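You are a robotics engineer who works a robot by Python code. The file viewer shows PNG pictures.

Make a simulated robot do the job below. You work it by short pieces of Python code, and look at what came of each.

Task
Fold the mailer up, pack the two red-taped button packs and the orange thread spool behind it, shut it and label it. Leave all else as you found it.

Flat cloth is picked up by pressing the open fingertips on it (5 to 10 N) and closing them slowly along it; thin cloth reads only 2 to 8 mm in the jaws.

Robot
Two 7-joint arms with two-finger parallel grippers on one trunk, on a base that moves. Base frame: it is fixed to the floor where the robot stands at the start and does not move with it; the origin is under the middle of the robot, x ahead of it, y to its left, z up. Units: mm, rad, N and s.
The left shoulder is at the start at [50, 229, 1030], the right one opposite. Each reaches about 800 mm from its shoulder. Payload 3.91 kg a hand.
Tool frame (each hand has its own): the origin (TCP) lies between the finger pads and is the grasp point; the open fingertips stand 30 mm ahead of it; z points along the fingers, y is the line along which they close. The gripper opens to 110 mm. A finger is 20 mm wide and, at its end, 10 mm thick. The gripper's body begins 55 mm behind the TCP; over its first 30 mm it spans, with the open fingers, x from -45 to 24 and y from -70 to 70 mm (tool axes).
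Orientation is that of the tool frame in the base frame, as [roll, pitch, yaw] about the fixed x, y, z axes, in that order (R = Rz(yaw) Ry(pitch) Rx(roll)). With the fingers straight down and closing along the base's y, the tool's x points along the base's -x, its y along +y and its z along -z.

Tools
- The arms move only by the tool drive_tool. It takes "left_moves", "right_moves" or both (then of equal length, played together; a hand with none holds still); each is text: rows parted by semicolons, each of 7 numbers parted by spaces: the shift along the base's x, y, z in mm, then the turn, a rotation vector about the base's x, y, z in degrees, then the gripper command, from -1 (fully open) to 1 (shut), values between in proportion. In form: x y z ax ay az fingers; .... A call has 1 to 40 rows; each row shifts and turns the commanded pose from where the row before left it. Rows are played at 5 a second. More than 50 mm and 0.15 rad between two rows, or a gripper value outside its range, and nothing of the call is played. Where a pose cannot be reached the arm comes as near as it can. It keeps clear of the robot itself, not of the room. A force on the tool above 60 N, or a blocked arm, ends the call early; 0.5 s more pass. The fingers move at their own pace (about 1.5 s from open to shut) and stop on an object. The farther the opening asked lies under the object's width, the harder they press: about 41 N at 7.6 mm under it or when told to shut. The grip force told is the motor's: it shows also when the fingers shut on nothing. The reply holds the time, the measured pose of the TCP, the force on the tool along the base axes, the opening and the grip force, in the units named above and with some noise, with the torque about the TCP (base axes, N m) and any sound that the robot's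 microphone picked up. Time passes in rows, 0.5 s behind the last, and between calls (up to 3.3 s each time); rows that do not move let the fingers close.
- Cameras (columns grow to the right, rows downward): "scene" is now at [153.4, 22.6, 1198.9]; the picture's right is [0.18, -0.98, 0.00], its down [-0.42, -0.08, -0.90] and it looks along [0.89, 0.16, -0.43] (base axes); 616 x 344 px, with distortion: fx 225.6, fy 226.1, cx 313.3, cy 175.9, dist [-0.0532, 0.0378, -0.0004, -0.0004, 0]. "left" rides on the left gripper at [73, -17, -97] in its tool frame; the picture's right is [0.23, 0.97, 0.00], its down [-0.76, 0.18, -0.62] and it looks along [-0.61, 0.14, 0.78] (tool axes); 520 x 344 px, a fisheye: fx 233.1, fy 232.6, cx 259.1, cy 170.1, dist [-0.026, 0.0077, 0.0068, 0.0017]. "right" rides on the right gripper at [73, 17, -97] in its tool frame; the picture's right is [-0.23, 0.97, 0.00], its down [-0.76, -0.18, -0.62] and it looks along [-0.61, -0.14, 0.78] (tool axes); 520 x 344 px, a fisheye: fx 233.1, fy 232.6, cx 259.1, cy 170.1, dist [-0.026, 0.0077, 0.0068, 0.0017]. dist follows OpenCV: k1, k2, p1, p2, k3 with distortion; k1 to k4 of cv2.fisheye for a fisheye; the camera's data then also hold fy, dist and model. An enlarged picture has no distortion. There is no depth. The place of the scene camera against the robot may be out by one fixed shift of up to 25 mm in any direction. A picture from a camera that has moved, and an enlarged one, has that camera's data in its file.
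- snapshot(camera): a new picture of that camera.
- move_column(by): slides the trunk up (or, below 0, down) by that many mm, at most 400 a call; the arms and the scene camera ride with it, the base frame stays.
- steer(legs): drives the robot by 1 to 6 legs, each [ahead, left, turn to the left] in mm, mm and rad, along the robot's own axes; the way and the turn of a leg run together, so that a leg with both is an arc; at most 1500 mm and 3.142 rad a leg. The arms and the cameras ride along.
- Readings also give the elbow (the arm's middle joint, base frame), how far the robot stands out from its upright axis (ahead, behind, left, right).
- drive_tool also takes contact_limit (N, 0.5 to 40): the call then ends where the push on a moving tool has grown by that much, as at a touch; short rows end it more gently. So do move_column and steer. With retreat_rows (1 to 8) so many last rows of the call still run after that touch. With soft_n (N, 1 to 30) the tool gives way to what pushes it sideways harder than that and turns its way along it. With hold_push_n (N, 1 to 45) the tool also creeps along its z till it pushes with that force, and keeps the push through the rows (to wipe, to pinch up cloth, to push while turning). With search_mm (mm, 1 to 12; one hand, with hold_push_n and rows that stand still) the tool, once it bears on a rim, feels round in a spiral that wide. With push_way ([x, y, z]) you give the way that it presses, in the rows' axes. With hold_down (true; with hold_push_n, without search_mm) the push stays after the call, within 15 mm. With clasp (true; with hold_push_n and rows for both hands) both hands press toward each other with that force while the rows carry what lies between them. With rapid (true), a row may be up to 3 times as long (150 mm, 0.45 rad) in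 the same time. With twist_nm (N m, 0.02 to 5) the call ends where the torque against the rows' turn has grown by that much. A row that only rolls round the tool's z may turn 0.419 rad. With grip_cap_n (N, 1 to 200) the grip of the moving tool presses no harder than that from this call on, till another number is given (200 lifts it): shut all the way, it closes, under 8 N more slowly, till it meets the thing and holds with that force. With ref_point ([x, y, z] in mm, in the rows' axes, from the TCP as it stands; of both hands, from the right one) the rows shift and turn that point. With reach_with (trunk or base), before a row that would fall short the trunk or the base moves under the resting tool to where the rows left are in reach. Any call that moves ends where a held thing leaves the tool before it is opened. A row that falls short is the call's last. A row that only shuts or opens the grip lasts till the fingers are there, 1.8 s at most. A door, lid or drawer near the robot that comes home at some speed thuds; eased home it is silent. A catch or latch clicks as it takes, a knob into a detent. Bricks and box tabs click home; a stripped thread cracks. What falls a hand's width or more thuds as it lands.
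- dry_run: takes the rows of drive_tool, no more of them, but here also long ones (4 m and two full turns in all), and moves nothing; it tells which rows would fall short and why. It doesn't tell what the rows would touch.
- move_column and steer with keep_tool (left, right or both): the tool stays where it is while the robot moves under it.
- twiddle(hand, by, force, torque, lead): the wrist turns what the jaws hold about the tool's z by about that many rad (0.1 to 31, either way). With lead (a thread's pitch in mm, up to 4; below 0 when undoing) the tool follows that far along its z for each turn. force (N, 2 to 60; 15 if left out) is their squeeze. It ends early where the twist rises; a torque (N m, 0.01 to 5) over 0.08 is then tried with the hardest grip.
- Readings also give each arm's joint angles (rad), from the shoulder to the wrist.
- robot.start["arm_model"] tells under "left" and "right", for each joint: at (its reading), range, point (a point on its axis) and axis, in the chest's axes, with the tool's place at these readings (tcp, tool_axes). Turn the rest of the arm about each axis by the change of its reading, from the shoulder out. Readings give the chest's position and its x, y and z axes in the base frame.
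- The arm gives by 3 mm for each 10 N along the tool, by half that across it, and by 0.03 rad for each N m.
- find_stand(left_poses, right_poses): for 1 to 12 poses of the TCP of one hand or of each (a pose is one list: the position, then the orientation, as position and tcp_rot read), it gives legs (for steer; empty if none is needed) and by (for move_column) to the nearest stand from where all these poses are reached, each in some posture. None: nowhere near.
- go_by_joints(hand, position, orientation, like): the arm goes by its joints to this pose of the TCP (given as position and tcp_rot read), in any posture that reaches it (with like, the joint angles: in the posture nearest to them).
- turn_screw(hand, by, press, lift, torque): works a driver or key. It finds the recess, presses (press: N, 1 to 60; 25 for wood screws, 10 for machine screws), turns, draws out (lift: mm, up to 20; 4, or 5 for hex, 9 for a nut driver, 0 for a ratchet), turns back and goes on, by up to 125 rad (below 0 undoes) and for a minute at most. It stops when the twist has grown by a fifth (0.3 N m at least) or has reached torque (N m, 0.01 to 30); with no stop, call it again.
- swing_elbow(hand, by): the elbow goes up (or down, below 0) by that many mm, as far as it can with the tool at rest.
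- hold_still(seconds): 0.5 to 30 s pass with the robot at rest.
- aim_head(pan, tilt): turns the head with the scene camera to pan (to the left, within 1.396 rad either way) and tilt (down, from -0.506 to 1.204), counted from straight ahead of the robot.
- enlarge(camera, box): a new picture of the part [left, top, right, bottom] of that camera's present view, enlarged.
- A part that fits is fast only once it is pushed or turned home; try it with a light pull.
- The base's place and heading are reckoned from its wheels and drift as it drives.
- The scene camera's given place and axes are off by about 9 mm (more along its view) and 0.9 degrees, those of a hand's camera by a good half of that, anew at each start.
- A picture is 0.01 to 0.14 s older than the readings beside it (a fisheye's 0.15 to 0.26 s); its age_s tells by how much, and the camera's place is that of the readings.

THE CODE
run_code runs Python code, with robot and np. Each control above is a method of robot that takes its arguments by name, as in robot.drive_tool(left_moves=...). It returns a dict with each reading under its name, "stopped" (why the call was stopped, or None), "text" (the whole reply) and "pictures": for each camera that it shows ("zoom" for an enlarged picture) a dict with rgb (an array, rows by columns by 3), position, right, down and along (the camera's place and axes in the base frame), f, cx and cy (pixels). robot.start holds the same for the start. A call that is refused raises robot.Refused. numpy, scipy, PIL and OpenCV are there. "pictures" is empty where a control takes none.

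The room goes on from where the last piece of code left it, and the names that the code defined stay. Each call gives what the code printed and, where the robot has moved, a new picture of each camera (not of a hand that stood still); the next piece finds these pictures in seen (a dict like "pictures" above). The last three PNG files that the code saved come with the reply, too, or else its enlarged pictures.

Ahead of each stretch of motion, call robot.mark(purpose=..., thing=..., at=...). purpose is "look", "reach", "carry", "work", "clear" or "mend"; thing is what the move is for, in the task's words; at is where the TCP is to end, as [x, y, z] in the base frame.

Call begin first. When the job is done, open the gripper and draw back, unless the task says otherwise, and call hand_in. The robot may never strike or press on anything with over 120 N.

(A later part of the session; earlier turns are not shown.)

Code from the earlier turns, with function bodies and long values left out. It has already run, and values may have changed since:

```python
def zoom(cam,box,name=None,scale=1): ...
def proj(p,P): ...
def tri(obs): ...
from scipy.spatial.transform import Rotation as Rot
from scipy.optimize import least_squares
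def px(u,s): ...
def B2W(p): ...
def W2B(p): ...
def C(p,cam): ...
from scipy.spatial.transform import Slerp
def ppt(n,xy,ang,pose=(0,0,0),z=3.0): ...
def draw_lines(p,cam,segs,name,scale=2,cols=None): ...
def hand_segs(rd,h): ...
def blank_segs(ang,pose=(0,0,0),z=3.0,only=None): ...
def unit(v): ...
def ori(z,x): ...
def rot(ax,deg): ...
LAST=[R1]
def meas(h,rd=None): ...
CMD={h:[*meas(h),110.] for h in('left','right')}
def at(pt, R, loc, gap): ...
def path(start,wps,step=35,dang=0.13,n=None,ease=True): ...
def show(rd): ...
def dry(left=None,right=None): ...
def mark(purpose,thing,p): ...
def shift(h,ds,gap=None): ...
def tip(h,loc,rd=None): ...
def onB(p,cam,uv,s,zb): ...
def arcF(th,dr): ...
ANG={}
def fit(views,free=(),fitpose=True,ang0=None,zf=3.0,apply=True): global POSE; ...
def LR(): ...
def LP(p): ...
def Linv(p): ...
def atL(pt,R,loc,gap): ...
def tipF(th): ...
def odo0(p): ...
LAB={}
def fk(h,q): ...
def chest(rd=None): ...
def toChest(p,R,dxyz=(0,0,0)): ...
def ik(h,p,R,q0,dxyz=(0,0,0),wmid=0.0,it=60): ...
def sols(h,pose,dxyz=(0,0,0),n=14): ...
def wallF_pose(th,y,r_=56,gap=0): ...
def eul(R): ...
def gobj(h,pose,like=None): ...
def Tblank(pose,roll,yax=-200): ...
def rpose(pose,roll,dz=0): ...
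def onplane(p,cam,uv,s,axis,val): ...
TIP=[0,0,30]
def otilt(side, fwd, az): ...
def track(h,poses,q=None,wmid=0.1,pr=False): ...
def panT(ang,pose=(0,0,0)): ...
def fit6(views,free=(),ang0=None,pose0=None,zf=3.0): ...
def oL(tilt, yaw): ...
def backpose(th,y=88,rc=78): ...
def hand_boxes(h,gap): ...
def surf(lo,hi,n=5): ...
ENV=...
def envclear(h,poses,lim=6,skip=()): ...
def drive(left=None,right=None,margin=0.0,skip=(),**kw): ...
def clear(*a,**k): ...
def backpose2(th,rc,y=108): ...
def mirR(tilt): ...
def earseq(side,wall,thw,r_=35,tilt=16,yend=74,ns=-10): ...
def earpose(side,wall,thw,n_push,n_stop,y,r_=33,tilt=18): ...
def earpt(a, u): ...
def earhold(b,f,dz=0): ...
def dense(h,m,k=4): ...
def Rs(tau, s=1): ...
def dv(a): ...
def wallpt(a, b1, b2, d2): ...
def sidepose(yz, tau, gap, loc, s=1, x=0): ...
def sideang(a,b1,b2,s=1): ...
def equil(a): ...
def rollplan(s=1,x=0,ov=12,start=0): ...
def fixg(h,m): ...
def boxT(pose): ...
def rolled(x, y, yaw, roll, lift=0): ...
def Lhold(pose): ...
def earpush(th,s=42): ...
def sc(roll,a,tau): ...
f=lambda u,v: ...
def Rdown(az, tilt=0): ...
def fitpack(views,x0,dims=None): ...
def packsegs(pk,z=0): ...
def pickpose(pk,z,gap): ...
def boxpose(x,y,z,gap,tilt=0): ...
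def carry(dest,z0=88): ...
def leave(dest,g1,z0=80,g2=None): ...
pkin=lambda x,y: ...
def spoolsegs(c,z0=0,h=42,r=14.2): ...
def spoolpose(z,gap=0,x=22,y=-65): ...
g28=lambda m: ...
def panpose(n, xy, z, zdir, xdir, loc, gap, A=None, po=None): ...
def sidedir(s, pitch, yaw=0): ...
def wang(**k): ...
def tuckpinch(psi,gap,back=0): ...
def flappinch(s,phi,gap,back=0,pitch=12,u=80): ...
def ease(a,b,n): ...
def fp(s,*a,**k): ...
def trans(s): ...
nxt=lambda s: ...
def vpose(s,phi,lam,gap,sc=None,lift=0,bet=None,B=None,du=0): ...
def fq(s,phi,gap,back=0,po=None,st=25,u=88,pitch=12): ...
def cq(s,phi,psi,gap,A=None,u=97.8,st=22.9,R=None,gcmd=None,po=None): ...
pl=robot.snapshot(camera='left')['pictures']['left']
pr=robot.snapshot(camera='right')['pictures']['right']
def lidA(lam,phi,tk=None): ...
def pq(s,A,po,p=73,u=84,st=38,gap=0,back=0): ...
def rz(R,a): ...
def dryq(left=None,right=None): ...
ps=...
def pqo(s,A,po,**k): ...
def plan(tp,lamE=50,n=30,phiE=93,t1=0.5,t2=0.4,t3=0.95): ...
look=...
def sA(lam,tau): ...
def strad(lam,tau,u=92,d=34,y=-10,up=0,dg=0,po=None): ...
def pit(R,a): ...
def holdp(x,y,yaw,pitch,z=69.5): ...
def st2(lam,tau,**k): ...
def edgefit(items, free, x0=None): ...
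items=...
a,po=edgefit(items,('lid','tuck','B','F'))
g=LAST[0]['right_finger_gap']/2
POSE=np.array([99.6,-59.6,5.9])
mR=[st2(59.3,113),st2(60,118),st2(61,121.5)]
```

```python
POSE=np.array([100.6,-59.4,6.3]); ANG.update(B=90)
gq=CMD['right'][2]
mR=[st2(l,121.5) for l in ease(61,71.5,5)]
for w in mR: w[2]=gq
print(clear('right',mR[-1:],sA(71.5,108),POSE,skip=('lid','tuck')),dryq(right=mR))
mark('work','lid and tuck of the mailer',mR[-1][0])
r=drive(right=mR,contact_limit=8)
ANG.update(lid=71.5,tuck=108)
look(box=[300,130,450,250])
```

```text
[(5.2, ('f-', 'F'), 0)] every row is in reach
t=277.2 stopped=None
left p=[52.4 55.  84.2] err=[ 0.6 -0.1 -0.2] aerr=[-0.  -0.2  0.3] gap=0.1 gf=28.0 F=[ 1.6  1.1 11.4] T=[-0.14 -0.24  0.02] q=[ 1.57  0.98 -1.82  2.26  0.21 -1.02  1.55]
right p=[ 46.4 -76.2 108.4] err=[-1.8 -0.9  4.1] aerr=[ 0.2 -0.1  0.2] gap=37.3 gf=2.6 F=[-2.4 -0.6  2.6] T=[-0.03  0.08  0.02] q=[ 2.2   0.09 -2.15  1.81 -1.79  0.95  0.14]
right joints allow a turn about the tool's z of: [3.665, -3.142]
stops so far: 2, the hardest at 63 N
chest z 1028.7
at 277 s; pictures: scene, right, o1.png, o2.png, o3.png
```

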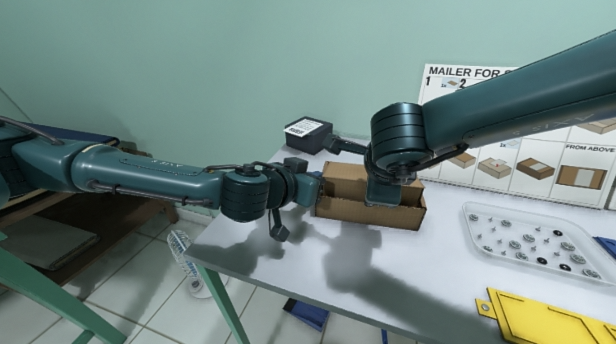

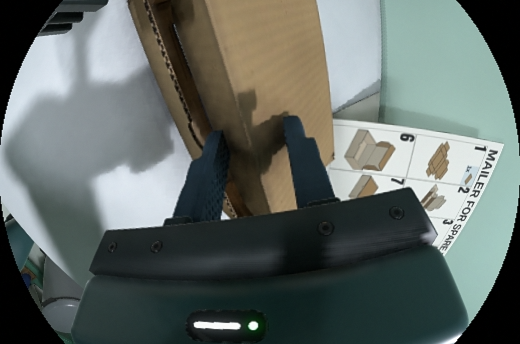

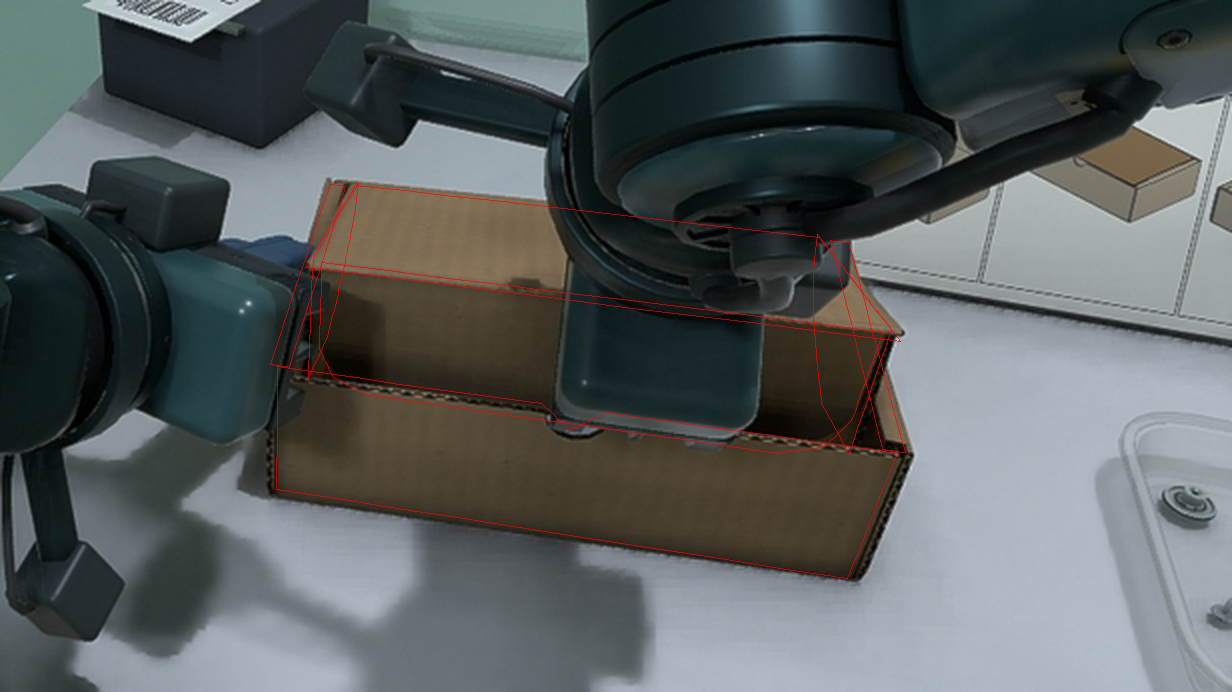

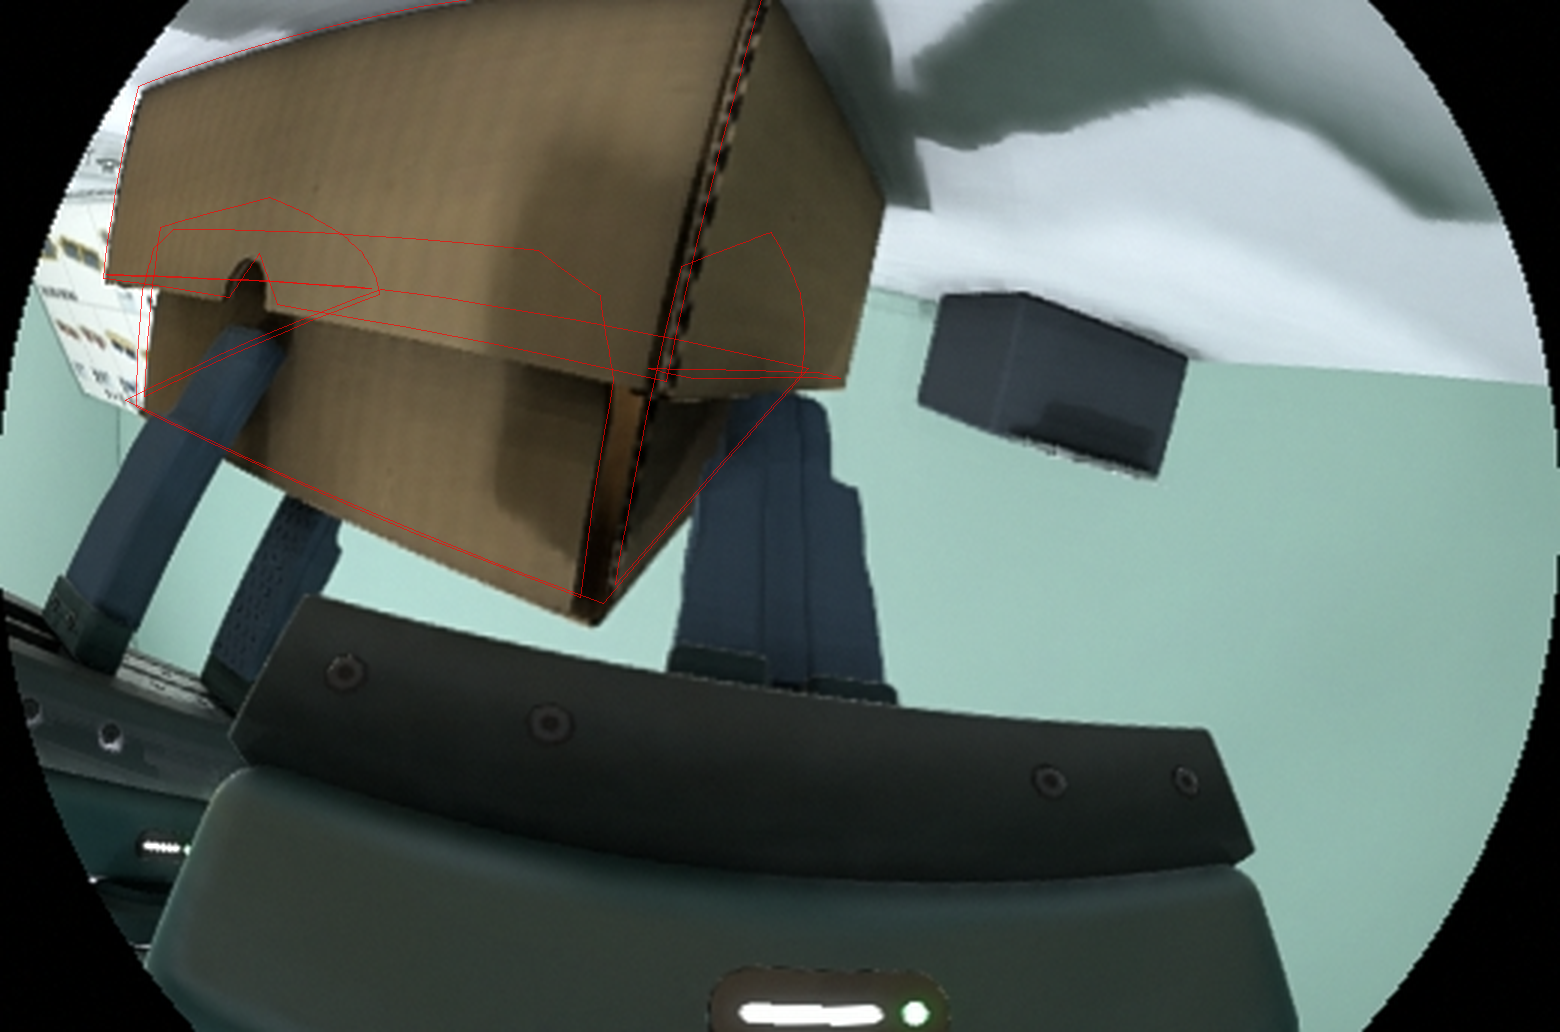

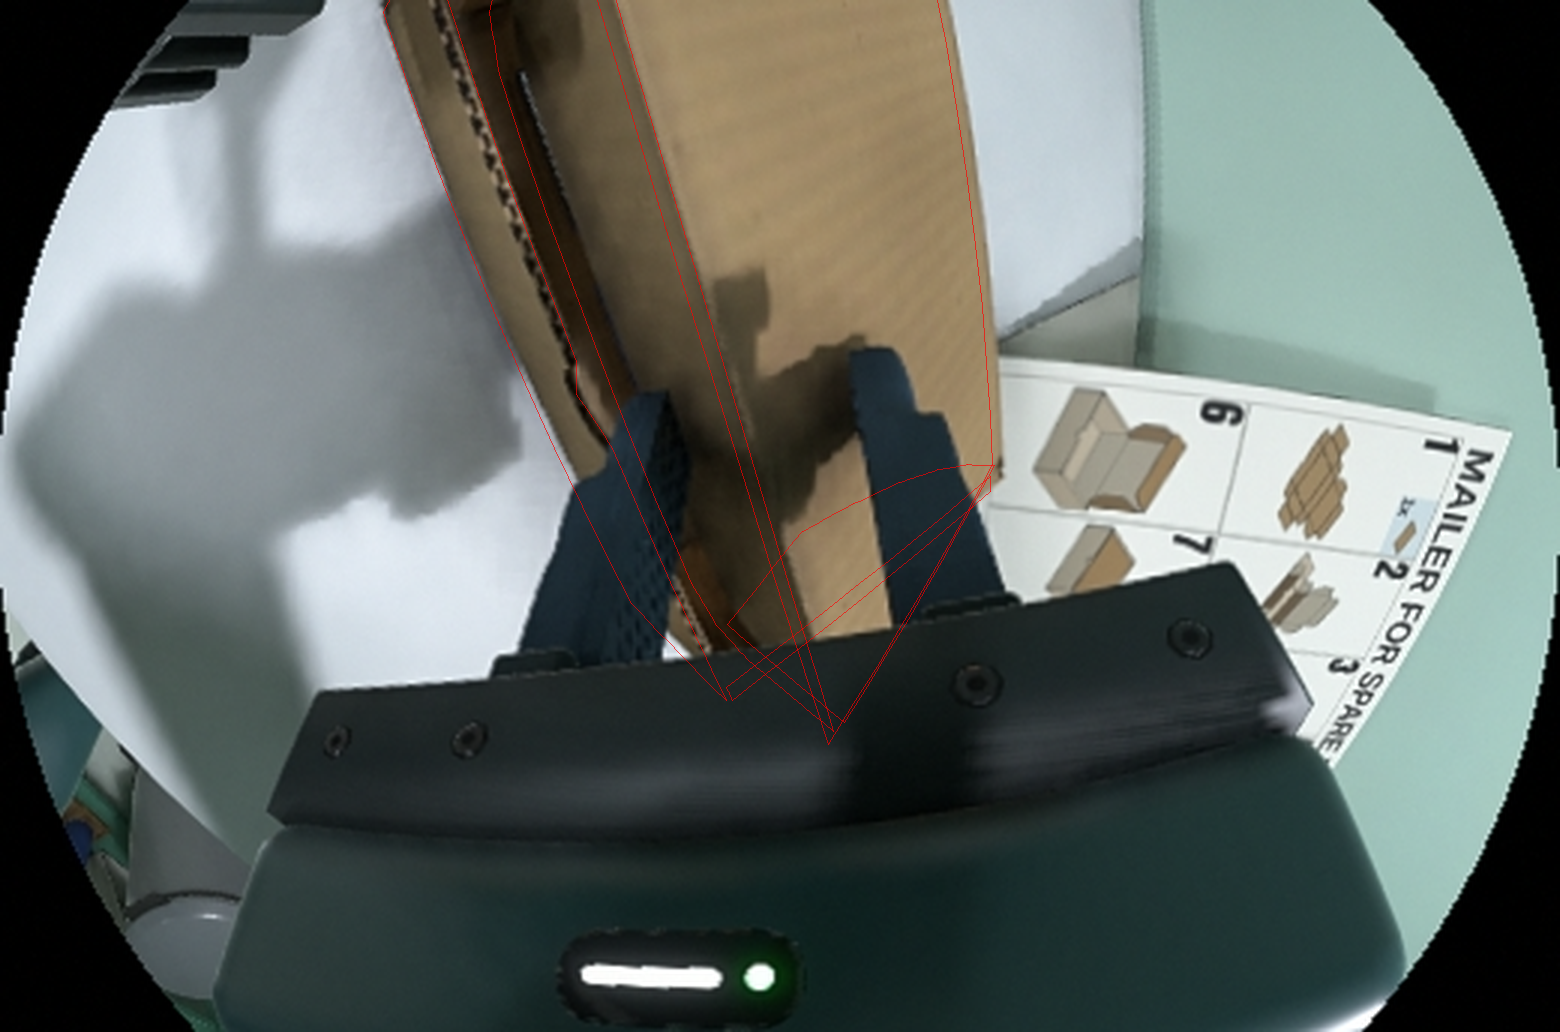

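```python
ey=LR()[:,1]
pR,RRc,g0=CMD['right']; c0=pR+RRc@np.array([0,g0/2,30]); Hh=ppt('lid',(128.5,-10),ANG,POSE,1.5)
th0=np.degrees(np.arcsin((LR().T@RRc[:,2])[0])); print(th0,Linv(c0).round(1))
def press(dl,th,g,gc=None):
    c=Hh+rot(ey,-dl)@(c0-Hh); return at(c,rot(ey,th0-th)@RRc,[0,g/2,30],g if gc is None else gc)
rows=[(0.3,th0-4,g0,g0),(0.8,th0-11,40,g0),(1.5,th0-18,46,43),(2.5,th0-24,53,50),(4.5,15,60,60),(8,14,60,60),(12,14,60,60),(15,14,60,60)]
mR=[press(*x) for x in rows]
m2=[press(d,14,60) for d in(17.5,20,22,24,26)]
for x,w in zip(rows,mR): print(x[0],clear('right',[w],sA(71.5+x[0],100),POSE,skip=('lid','tuck')),Linv(w[0]+w[1]@np.array([0,-x[2]/2,30])).round())
print(Linv(m2[-1][0]+m2[-1][1]@np.array([0,30,30])).round(1),dryq(right=mR+m2))
mark('work','lid of the mailer',m2[2][0])
r=drive(right=mR+m2,contact_limit=8)
print(Linv(tip('right',[0,30,30])).round(1))
ANG.update(lid=90,tuck=90)
look(box=[300,130,450,250])
```

```text
38.88210807691545 [-20.5 -10.   92.6]
0.3 [(5.2, ('f-', 'F'), 0)] [-51. -10.  71.]
0.8 [(3.9, ('f-', 'F'), 0)] [-56. -10.  73.]
1.5 [(6.9, ('f-', 'F'), 0)] [-64. -10.  74.]
2.5 [] [-73. -10.  75.]
4.5 [] [-80. -10.  70.]
8 [] [-82. -10.  66.]
12 [] [-83. -10.  59.]
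15 [] [-83. -10.  55.]
[-24.3 -10.   51.8] every row is in reach
t=280.5 stopped=stopped in row 13 (right hand): the force on the tool changed by as much as was asked; the commanded pose now lies on the row's line, as far along as the tool got
left p=[51.7 54.6 85.9] err=[-0.1 -0.6  1.5] aerr=[-0.  -0.2  0.2] gap=0.1 gf=28.2 F=[ 0.5  1.2 12.3] T=[-0.13 -0.3   0.01] q=[ 1.57  0.98 -1.82  2.26  0.2  -1.02  1.55]
right p=[ 39.8 -76.9  83.6] err=[-1.7 -0.9 10. ] aerr=[-0.3 -0.5  0.1] gap=60.1 gf=0.0 F=[-1.2 -1.1  2.7] T=[-0.02 -0.05 -0.03] q=[ 2.05  0.1  -2.05  1.53 -1.3   1.12 -0.36]
right joints allow a turn about the tool's z of: [3.665, -2.618]
stops so far: 2, the hardest at 63 N
stopped in row 13 (right hand): the force on the tool changed by as much as was asked; the commanded pose now lies on the row's line, as far along as the tool got
chest z 1029.1
[-25.8 -10.8  62. ]
at 280 s; pictures: scene, right, o1.png, o2.png, o3.png
```

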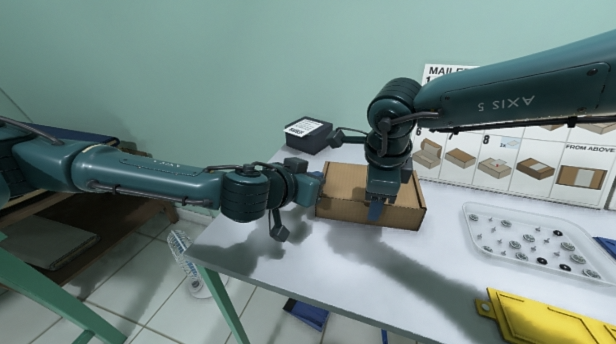

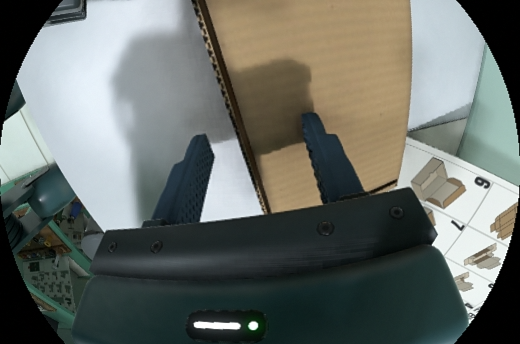

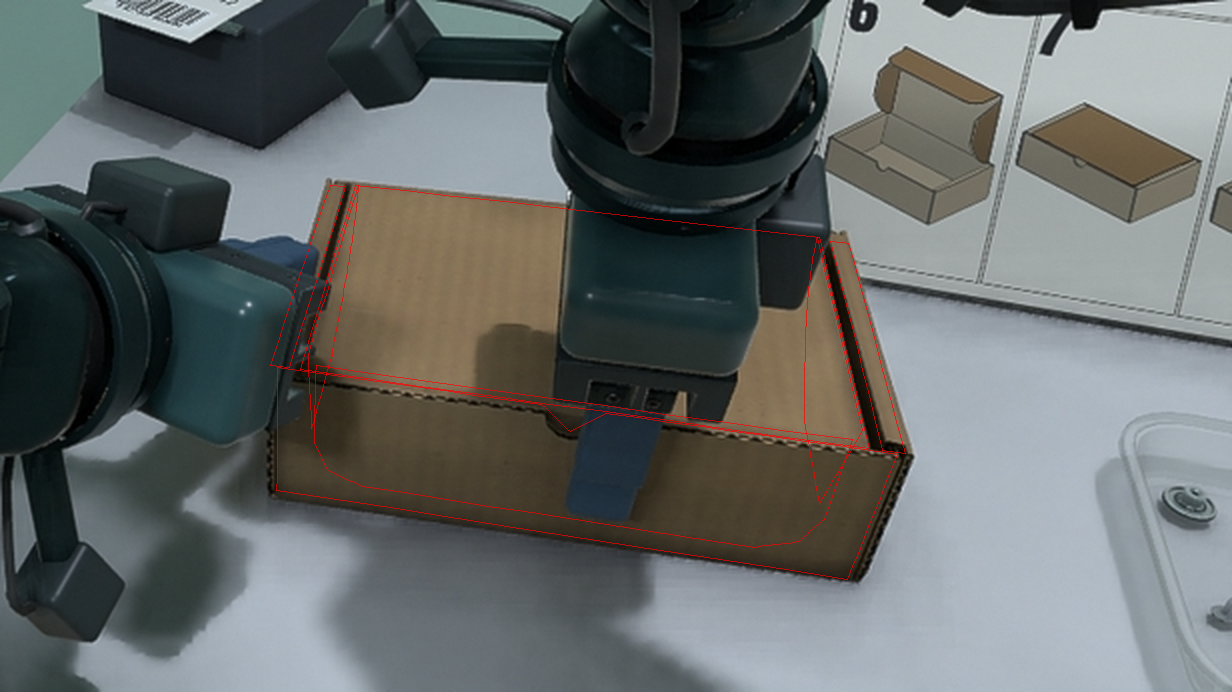

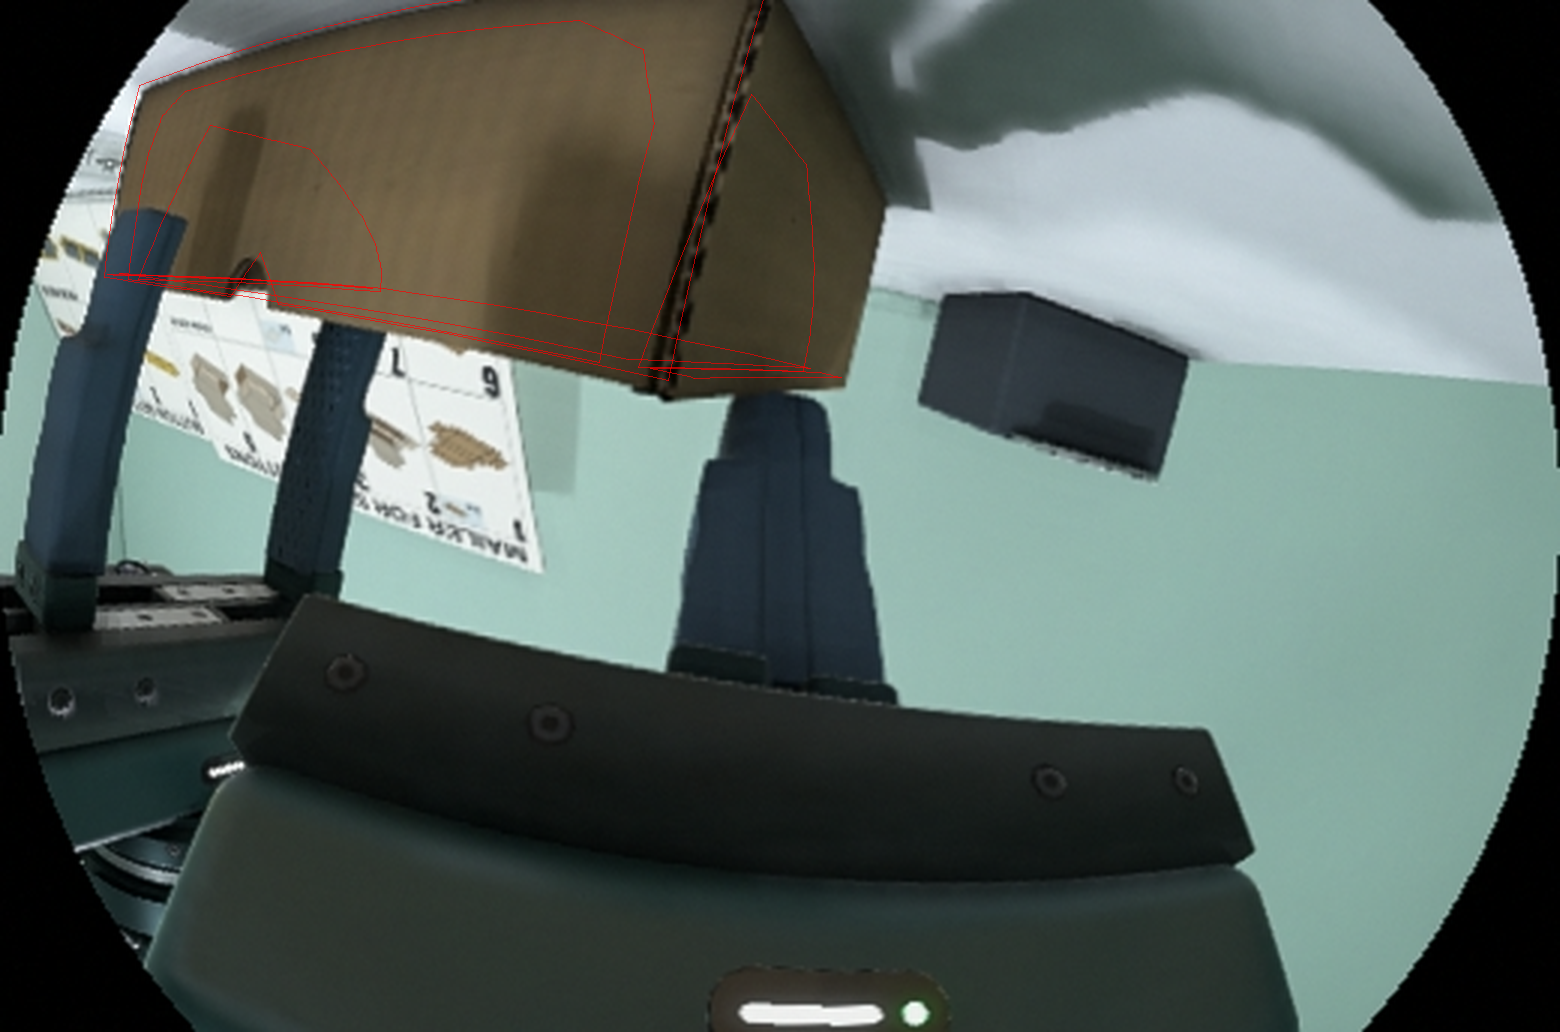

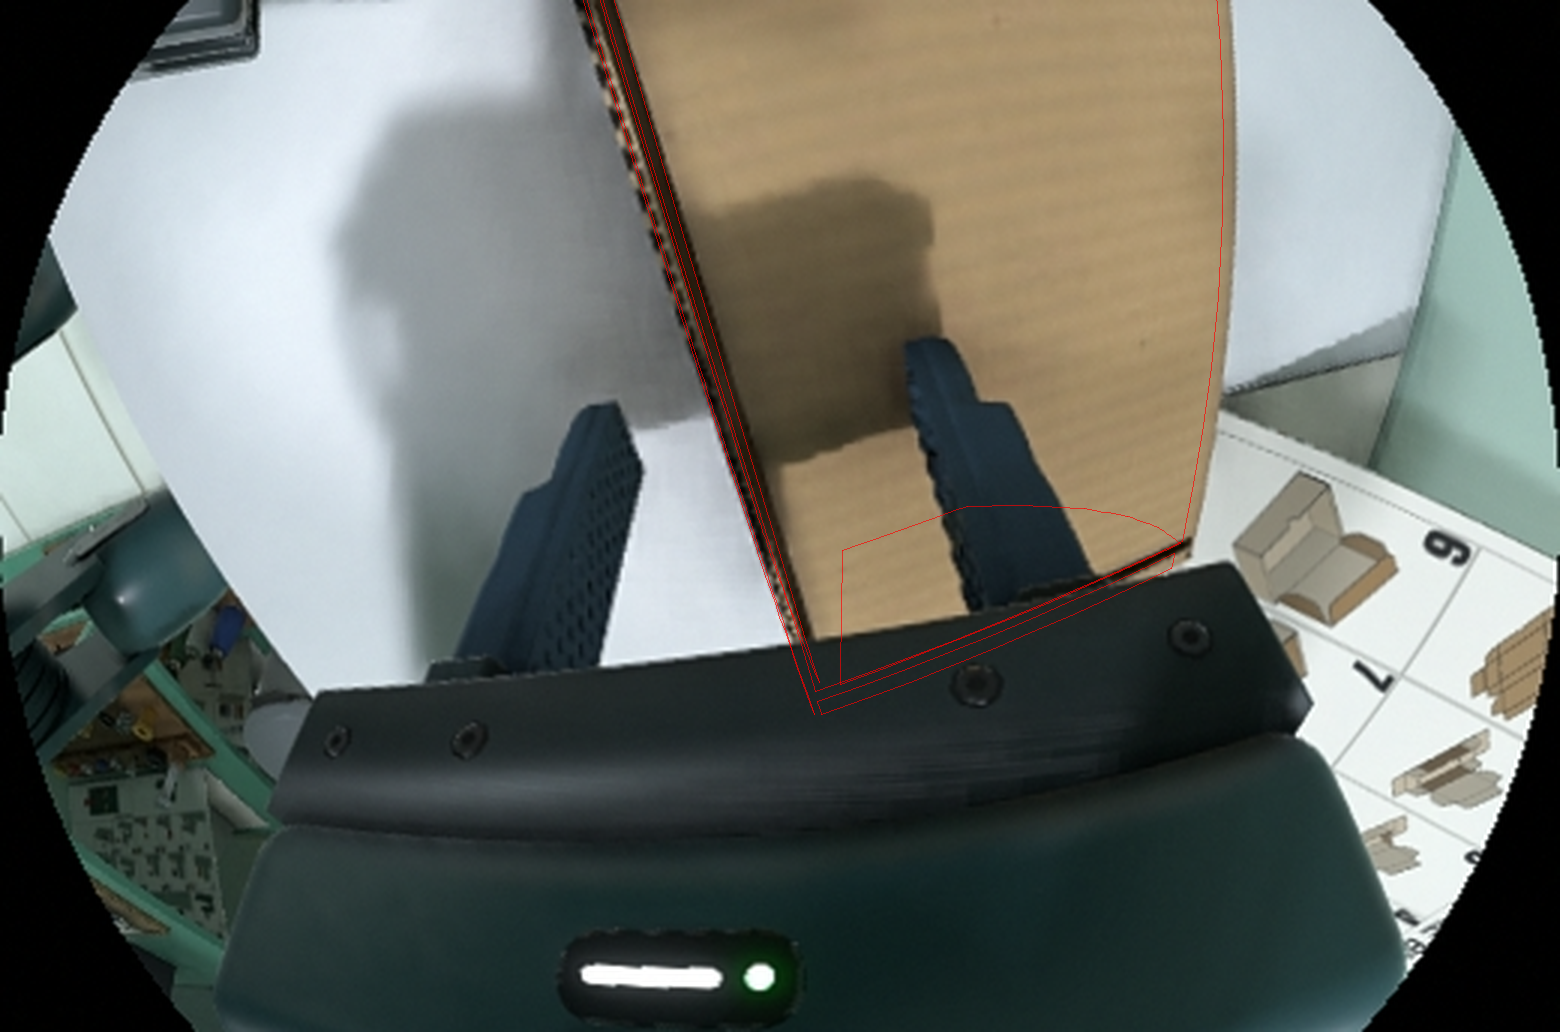

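```python
pz=zoom('scene',[275,108,345,160],'z1.png',2)
plz=zoom('left',[295,85,405,170],'z2.png',2)
print(LAB if 'LAB' in globals() else None, ENV['dispenser'],ENV['label'])
print(pz['rgb'].shape,plz['rgb'].shape)
```

```text
{'FL': array([271.18936628, 225.93424913,  73.41889895]), 'FR': array([248.72817662, 153.53271564,  73.1324387 ]), 'BR': array([355.8076359 , 119.53227895,  73.77853141]), 'BL': array([377.51183987, 190.93605223,  74.30427347]), 'boxTFR': array([261.21559447, 119.79960432,  77.96289527]), 'boxBFR': array([173.00718079, 102.88930479,  57.42614033]), 'boxBFL': array([308.73610963, 234.75216908,   0.7264879 ]), 'barL': array([298.56598891, 229.04233149,  72.38855201])} (array([[ 0.95371695,  0.3007058 ,  0.        ],
       [-0.3007058 ,  0.95371695,  0.        ],
       [ 0.        ,  0.        ,  1.        ]]), array([274., 122.,   0.]), [0, 0, 0], [107, 120, 73]) (array([[ 0.95371695,  0.3007058 ,  0.        ],
       [-0.3007058 ,  0.95371695,  0.        ],
       [ 0.        ,  0.        ,  1.        ]]), array([248.7, 153.5,  73.4]), [0, 0, -0.5], [112, 76, 0.5])
(346, 616, 3) (520, 520, 3)
at 280 s; pictures: z1.png, z2.png
```

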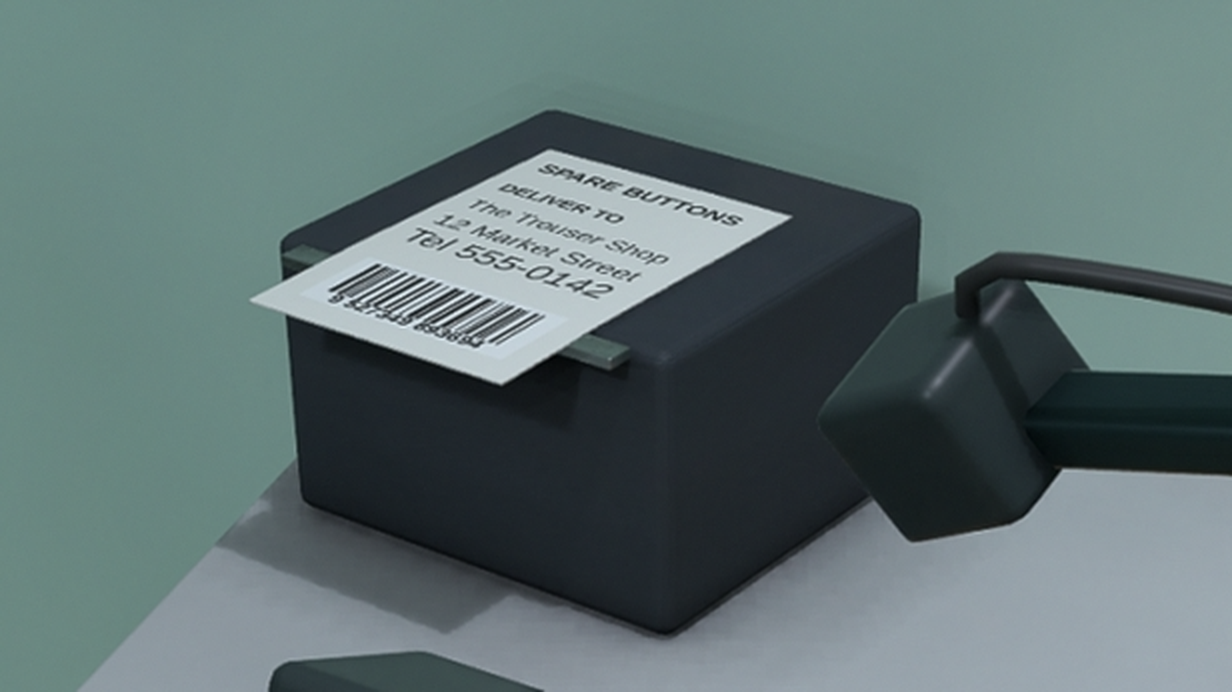

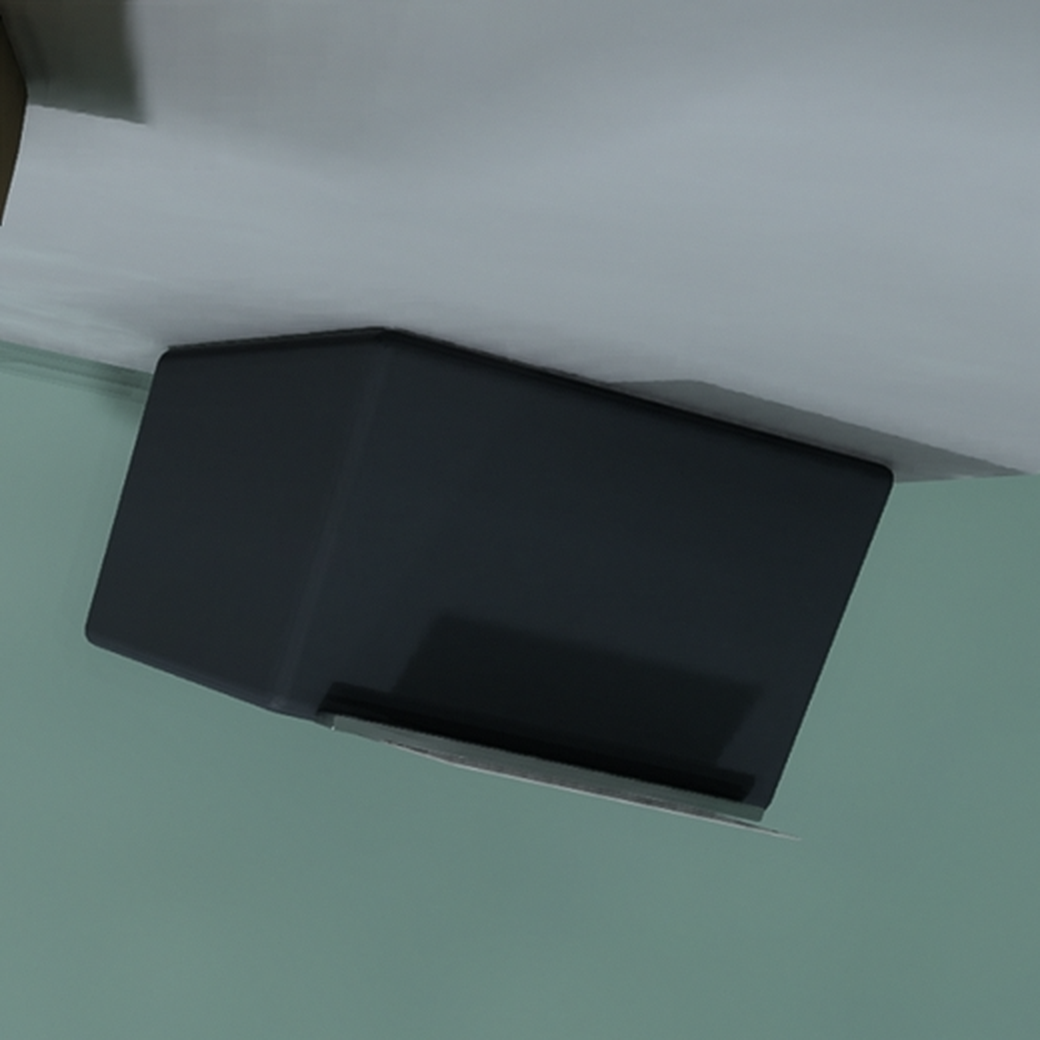

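```python
uv={'FL':(250,300),'FR':(501,385),'BR':(792,215),'BL':(552,149),'barR':(612,360),'barL':(283,257)}
L2={k:onB(pz,'scene',v,2,73.5) for k,v in uv.items()}
for k in L2: print(k,L2[k].round(1))
for k,u2 in(('FL',(800,838)),('FR',(455,762)),('barR',(333,727)),('barL',(762,820))):
    X,res=tri([(C(pz,'scene'),*px(uv[k],2)),(C(plz,'left'),*px(u2,2))]); print(k,W2B(X).round(1),np.round(res,1))
ax=unit((L2['BL']+L2['BR'])-(L2['FL']+L2['FR'])); print(np.degrees(np.arctan2(ax[1],ax[0])),np.linalg.norm(L2['FL']-L2['FR']),np.linalg.norm(L2['BR']-L2['FR']),np.linalg.norm(L2['BL']-L2['FL']),(L2['barR']-L2['FR'])@ax,(L2['barL']-L2['FL'])@ax)
print(CMD['left'][0],meas('left')[0],CMD['right'][0],meas('right')[0])
```

```text
FL [269.1 229.2  73.5]
FR [245.4 157.3  73.5]
BR [356.4 124.   73.5]
BL [378.6 195.2  73.5]
barR [265.  138.4  73.5]
barL [294.1 232.3  73.5]
FL [263.8 225.9  76.2] [0.5 0.5]
FR [241.  155.2  75.7] [0.3 0.3]
barR [260.5 137.   75.8] [0.2 0.2]
barL [288.8 229.4  76.1] [0.2 0.2]
-16.988636422029867 75.6938498039729 115.95641206192096 114.68823363416585 24.310878551005867 23.003200224759944
[51.84880581 55.12585105 84.4       ] [51.74819906 54.56918393 85.9       ] [ 39.76880623 -76.91835977  83.6       ] [ 39.76880623 -76.91835977  83.6       ]
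at 280 s; pictures: none, as the robot has not moved
```

```python
Fc=np.array([255.3,192.3,74.5]); LAZ=-17.0
def dirv(az,p=0): return rot([0,0,1],az)@np.array([np.cos(np.radians(p)),0,-np.sin(np.radians(p))])
def labpose(F,az,side,pitch=0,dep=14,back=0,gap=0,rel=-20):
    # F: middle of the label's front edge, az: label axis, pitch about the label's cross axis
    Rl=rot([0,0,1],az)@rot([0,1,0],pitch)
    z=dirv(rel); R=Rl@ori(z,side*np.array([-z[1],z[0],0]))
    P=at(np.array(F)+Rl[:,0]*dep,R,TIP,gap); P[0]=P[0]-R[:,2]*back; return P
ENV['label']=(rot([0,0,1],-17),np.array([243.5,156.5,74.5]),[0,0,-0.5],[113,76,0.5])
ENV['dispenser']=(ENV['dispenser'][0],np.array([271.,124.5,0]),[0,0,0],[107,120,74])
pL,RLc,_=CMD['left']; tl0=pL+RLc@np.array(TIP,float)
for side in(-1,1):
    PREL=labpose(Fc,LAZ,side,back=42,gap=18); GRA=labpose(Fc,LAZ,side,gap=18)
    a1=at(tl0+[-3,3,15],RLc,TIP,0)
    Rm=Slerp([0,1],Rot.from_matrix([RLc,PREL[1]]))
    a2=at(tl0+[15,45,28],Rm(0.3).as_matrix(),TIP,6)
    a3=at((PREL[0]+PREL[1]@np.array(TIP,float))+[-45,-5,10],Rm(0.82).as_matrix(),TIP,18)
    mL=fixg('left',path(CMD['left'],[a1,a2,a3,PREL],step=26,dang=0.125))
    UP=labpose(Fc+[-20,6,25],LAZ,side)
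    PL=labpose(LP([-54,-19,80]),POSE[2],side,pitch=6)
    mid=labpose([130,60,105],-5,side)
    print(side,len(mL),envclear('left',mL,lim=20),clear('left',mL[2:],ANG,POSE))
    print(dryq(left=mL+[GRA,UP,mid,PL]))
    tr=track('left',mL+path(PREL,[GRA,UP,mid,PL],n=14)); print([(t[0].round(1).tolist(),t[2].round().tolist()) for t in (tr[len(mL)-1],tr[-1])])
```

```text
-1 16 [] []
every row is in reach
[([1.4, 1.0, -1.9, 1.1, 0.8, 0.6, 2.4], [241.0, 472.0, -34.0]), ([0.1, -0.1, -0.5, 2.1, -0.4, -0.8, 1.9], [90.0, 187.0, -305.0])]
1 18 [(10.0, ('cam', 'bench'), 9)] []
every row is in reach
[([0.6, 0.6, -0.2, 1.1, -1.1, 0.8, 0.3], [219.0, 406.0, -192.0]), ([-0.2, -0.4, -0.3, 2.2, -2.9, 0.7, 1.0], [21.0, 103.0, -282.0])]
at 280 s; pictures: scene
```

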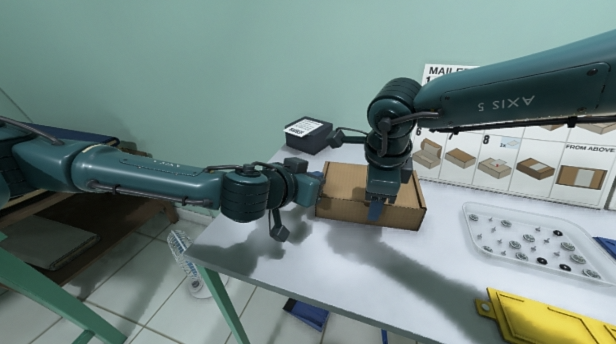

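```python
side=-1; SIDE=side
PREL=labpose(Fc,LAZ,side,back=40,gap=18)
a1=at(tl0+[-3,3,17],RLc,TIP,0)
Rm=Slerp([0,1],Rot.from_matrix([RLc,PREL[1]]))
a2=at(tl0+[18,48,30],Rm(0.3).as_matrix(),TIP,6)
a3=at((PREL[0]+PREL[1]@np.array(TIP,float))+[-45,-5,12],Rm(0.82).as_matrix(),TIP,18)
mL=fixg('left',path(CMD['left'],[a1,a2,a3,PREL],step=26,dang=0.125)); n=len(mL)
pR,RRc,_=CMD['right']
RW=RRc
b1=[pR+[0,0,28],RRc,60]
WAIT=at(LP([38,-19,135]),RW,TIP,0)
b2=at(LP([-25,-14,118]),RW,TIP,35)
mR=path(CMD['right'],[b1,b2,WAIT],n=12); mR=fixg('right',mR+[mR[-1]]*(n-12))
print(clear('right',mR[2:],ANG,POSE),envclear('left',mL,lim=22))
t=dryq(mL,mR); print(t)
if t.startswith('every'):
    mark('reach','label',PREL[0])
    r=drive(mL,mR)
    ps=zoom('scene',[300,130,450,250]); draw_lines(ps,'scene',blank_segs(ANG,POSE,z=0,only=['lid','F']),'o1.png',2)
    plz=zoom('left',[130,20,390,260],'z2.png',2)
    pz=zoom('scene',[255,100,345,170],'z1.png',2)
```

```text
[] [(19.9, ('body', 'bench'), 15), (21.1, ('f+', 'label'), 15), (21.1, ('f-', 'label'), 15)]
every row is in reach
t=284.0 stopped=None
left p=[211.7 229.4  68. ] err=[-1.1 -0.9 -6.5] aerr=[ 0.2 -0.1 -1.4] gap=18.1 gf=0.0 F=[-0.2 -0.2  0. ] T=[-0.02 -0.03  0.02] q=[ 1.52  0.91 -2.08  1.1   0.92  0.72  2.31]
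right p=[134.  -75.6 163.4] err=[ 1.  -0.8 -0.6] aerr=[ 0.1  0.5 -0.1] gap=0.0 gf=29.7 F=[-0.5  0.4  0.1] T=[-0.05  0.02  0.05] q=[ 1.99 -0.03 -1.95  0.94 -1.18  1.36 -0.78]
left joints allow a turn about the tool's z of: [6.283, -0.698]
right joints allow a turn about the tool's z of: [4.014, -2.269]
stops so far: 2, the hardest at 63 N
chest z 1030.5
at 284 s; pictures: scene, right, left, o1.png, z2.png, z1.png
```

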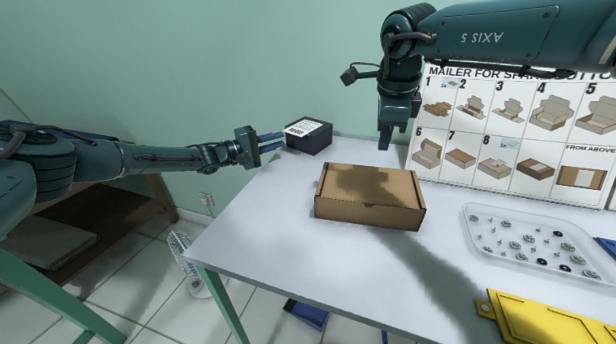

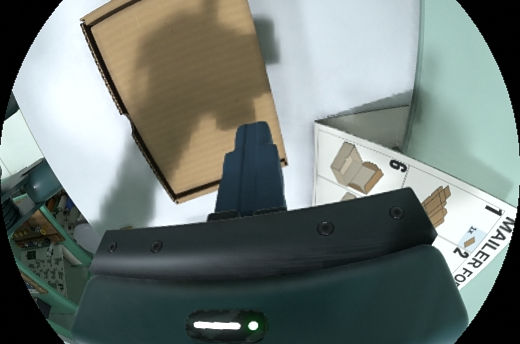

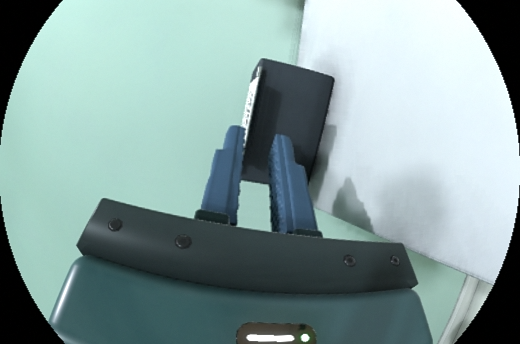

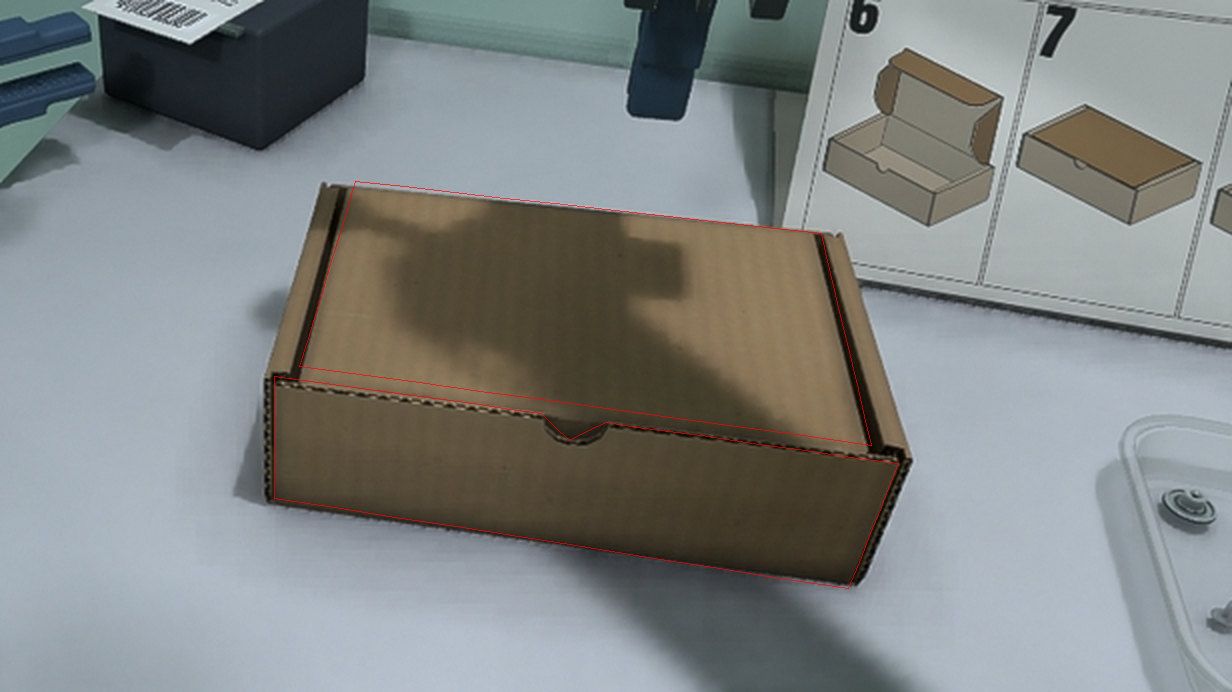

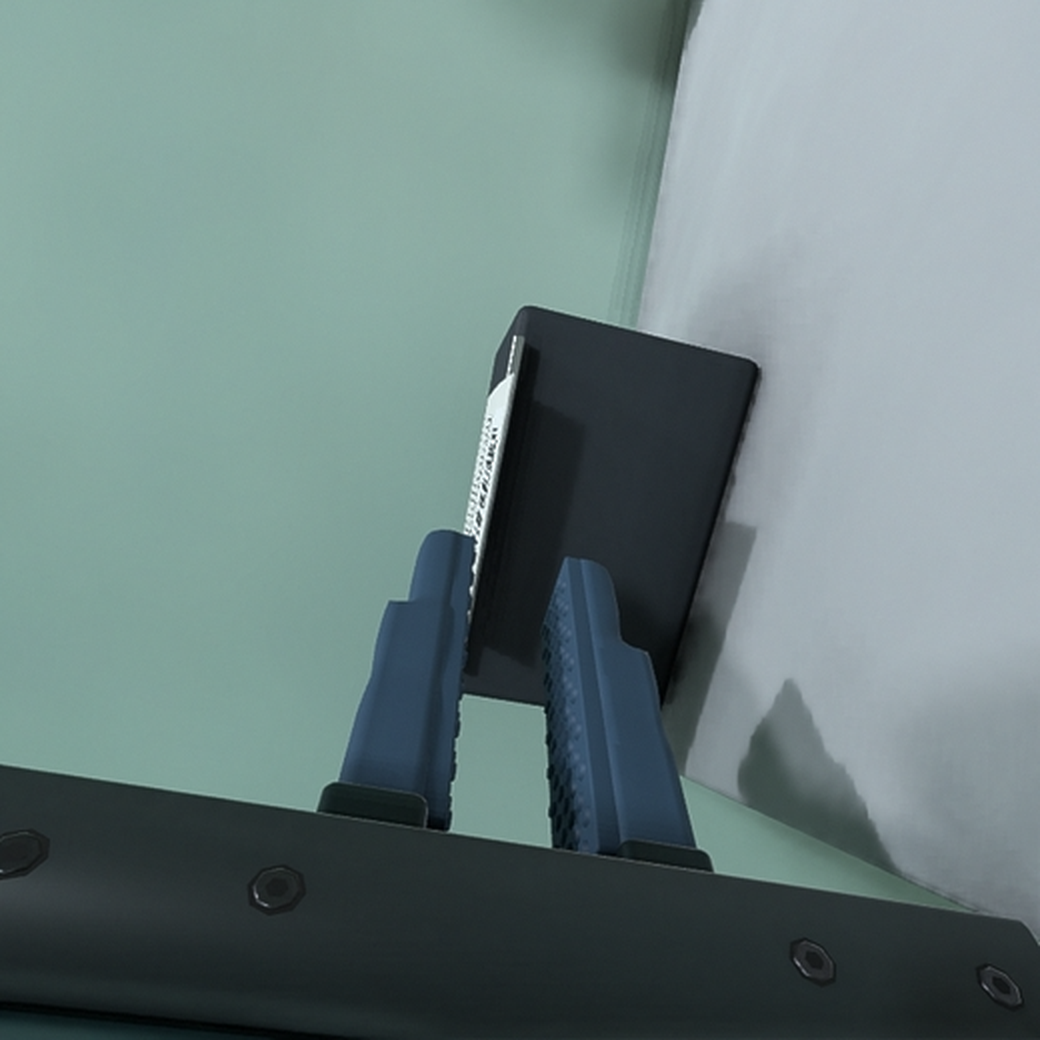

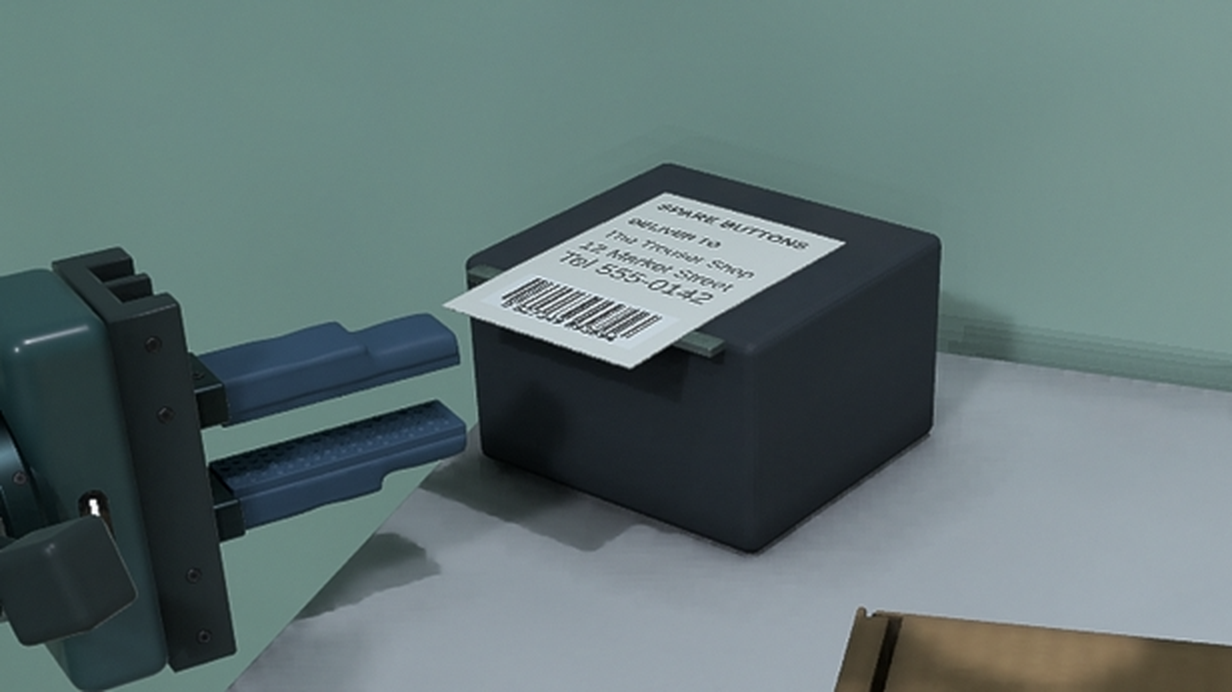

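```python
CMD['left'][:2]=meas('left')
X,res=tri([(C(pz,'scene'),*px((632,369),2)),(C(plz,'left'),*px((513,376),2))]); FRn=W2B(X); print('FR',FRn.round(1),np.round(res,1))
X,res=tri([(C(pz,'scene'),*px((711,351),2)),(C(plz,'left'),*px((517,337),2))]); print('barR',W2B(X).round(1),np.round(res,1))
L3={k:onB(pz,'scene',v,2,FRn[2]) for k,v in {'FL':(442,305),'FR':(632,369),'BR':(846,241),'BL':(664,193),'barR':(711,351)}.items()}
for k in L3: print(k,L3[k].round(1))
draw_lines(plz,'left',hand_segs(LAST[0],'left')[:24]+[(B2W(L3[a]),B2W(L3[b])) for a,b in(('FL','FR'),('FR','BR'),('BR','BL'),('BL','FL'))],'o2.png',2)
draw_lines(pz,'scene',hand_segs(LAST[0],'left')[:24],'o1.png',2)
psh=zoom('scene',[470,125,616,205],'z3.png',2)
```

```text
FR [251.9 160.3  73.1] [3.2 3.2]
barR [271.  141.9  72.9] [3. 3.]
FL [269.7 230.   73.1]
FR [246.  156.7  73.1]
BR [357.8 124.1  73.1]
BL [378.6 196.5  73.1]
barR [264.9 138.6  73.1]
at 284 s; pictures: o2.png, o1.png, z3.png
```

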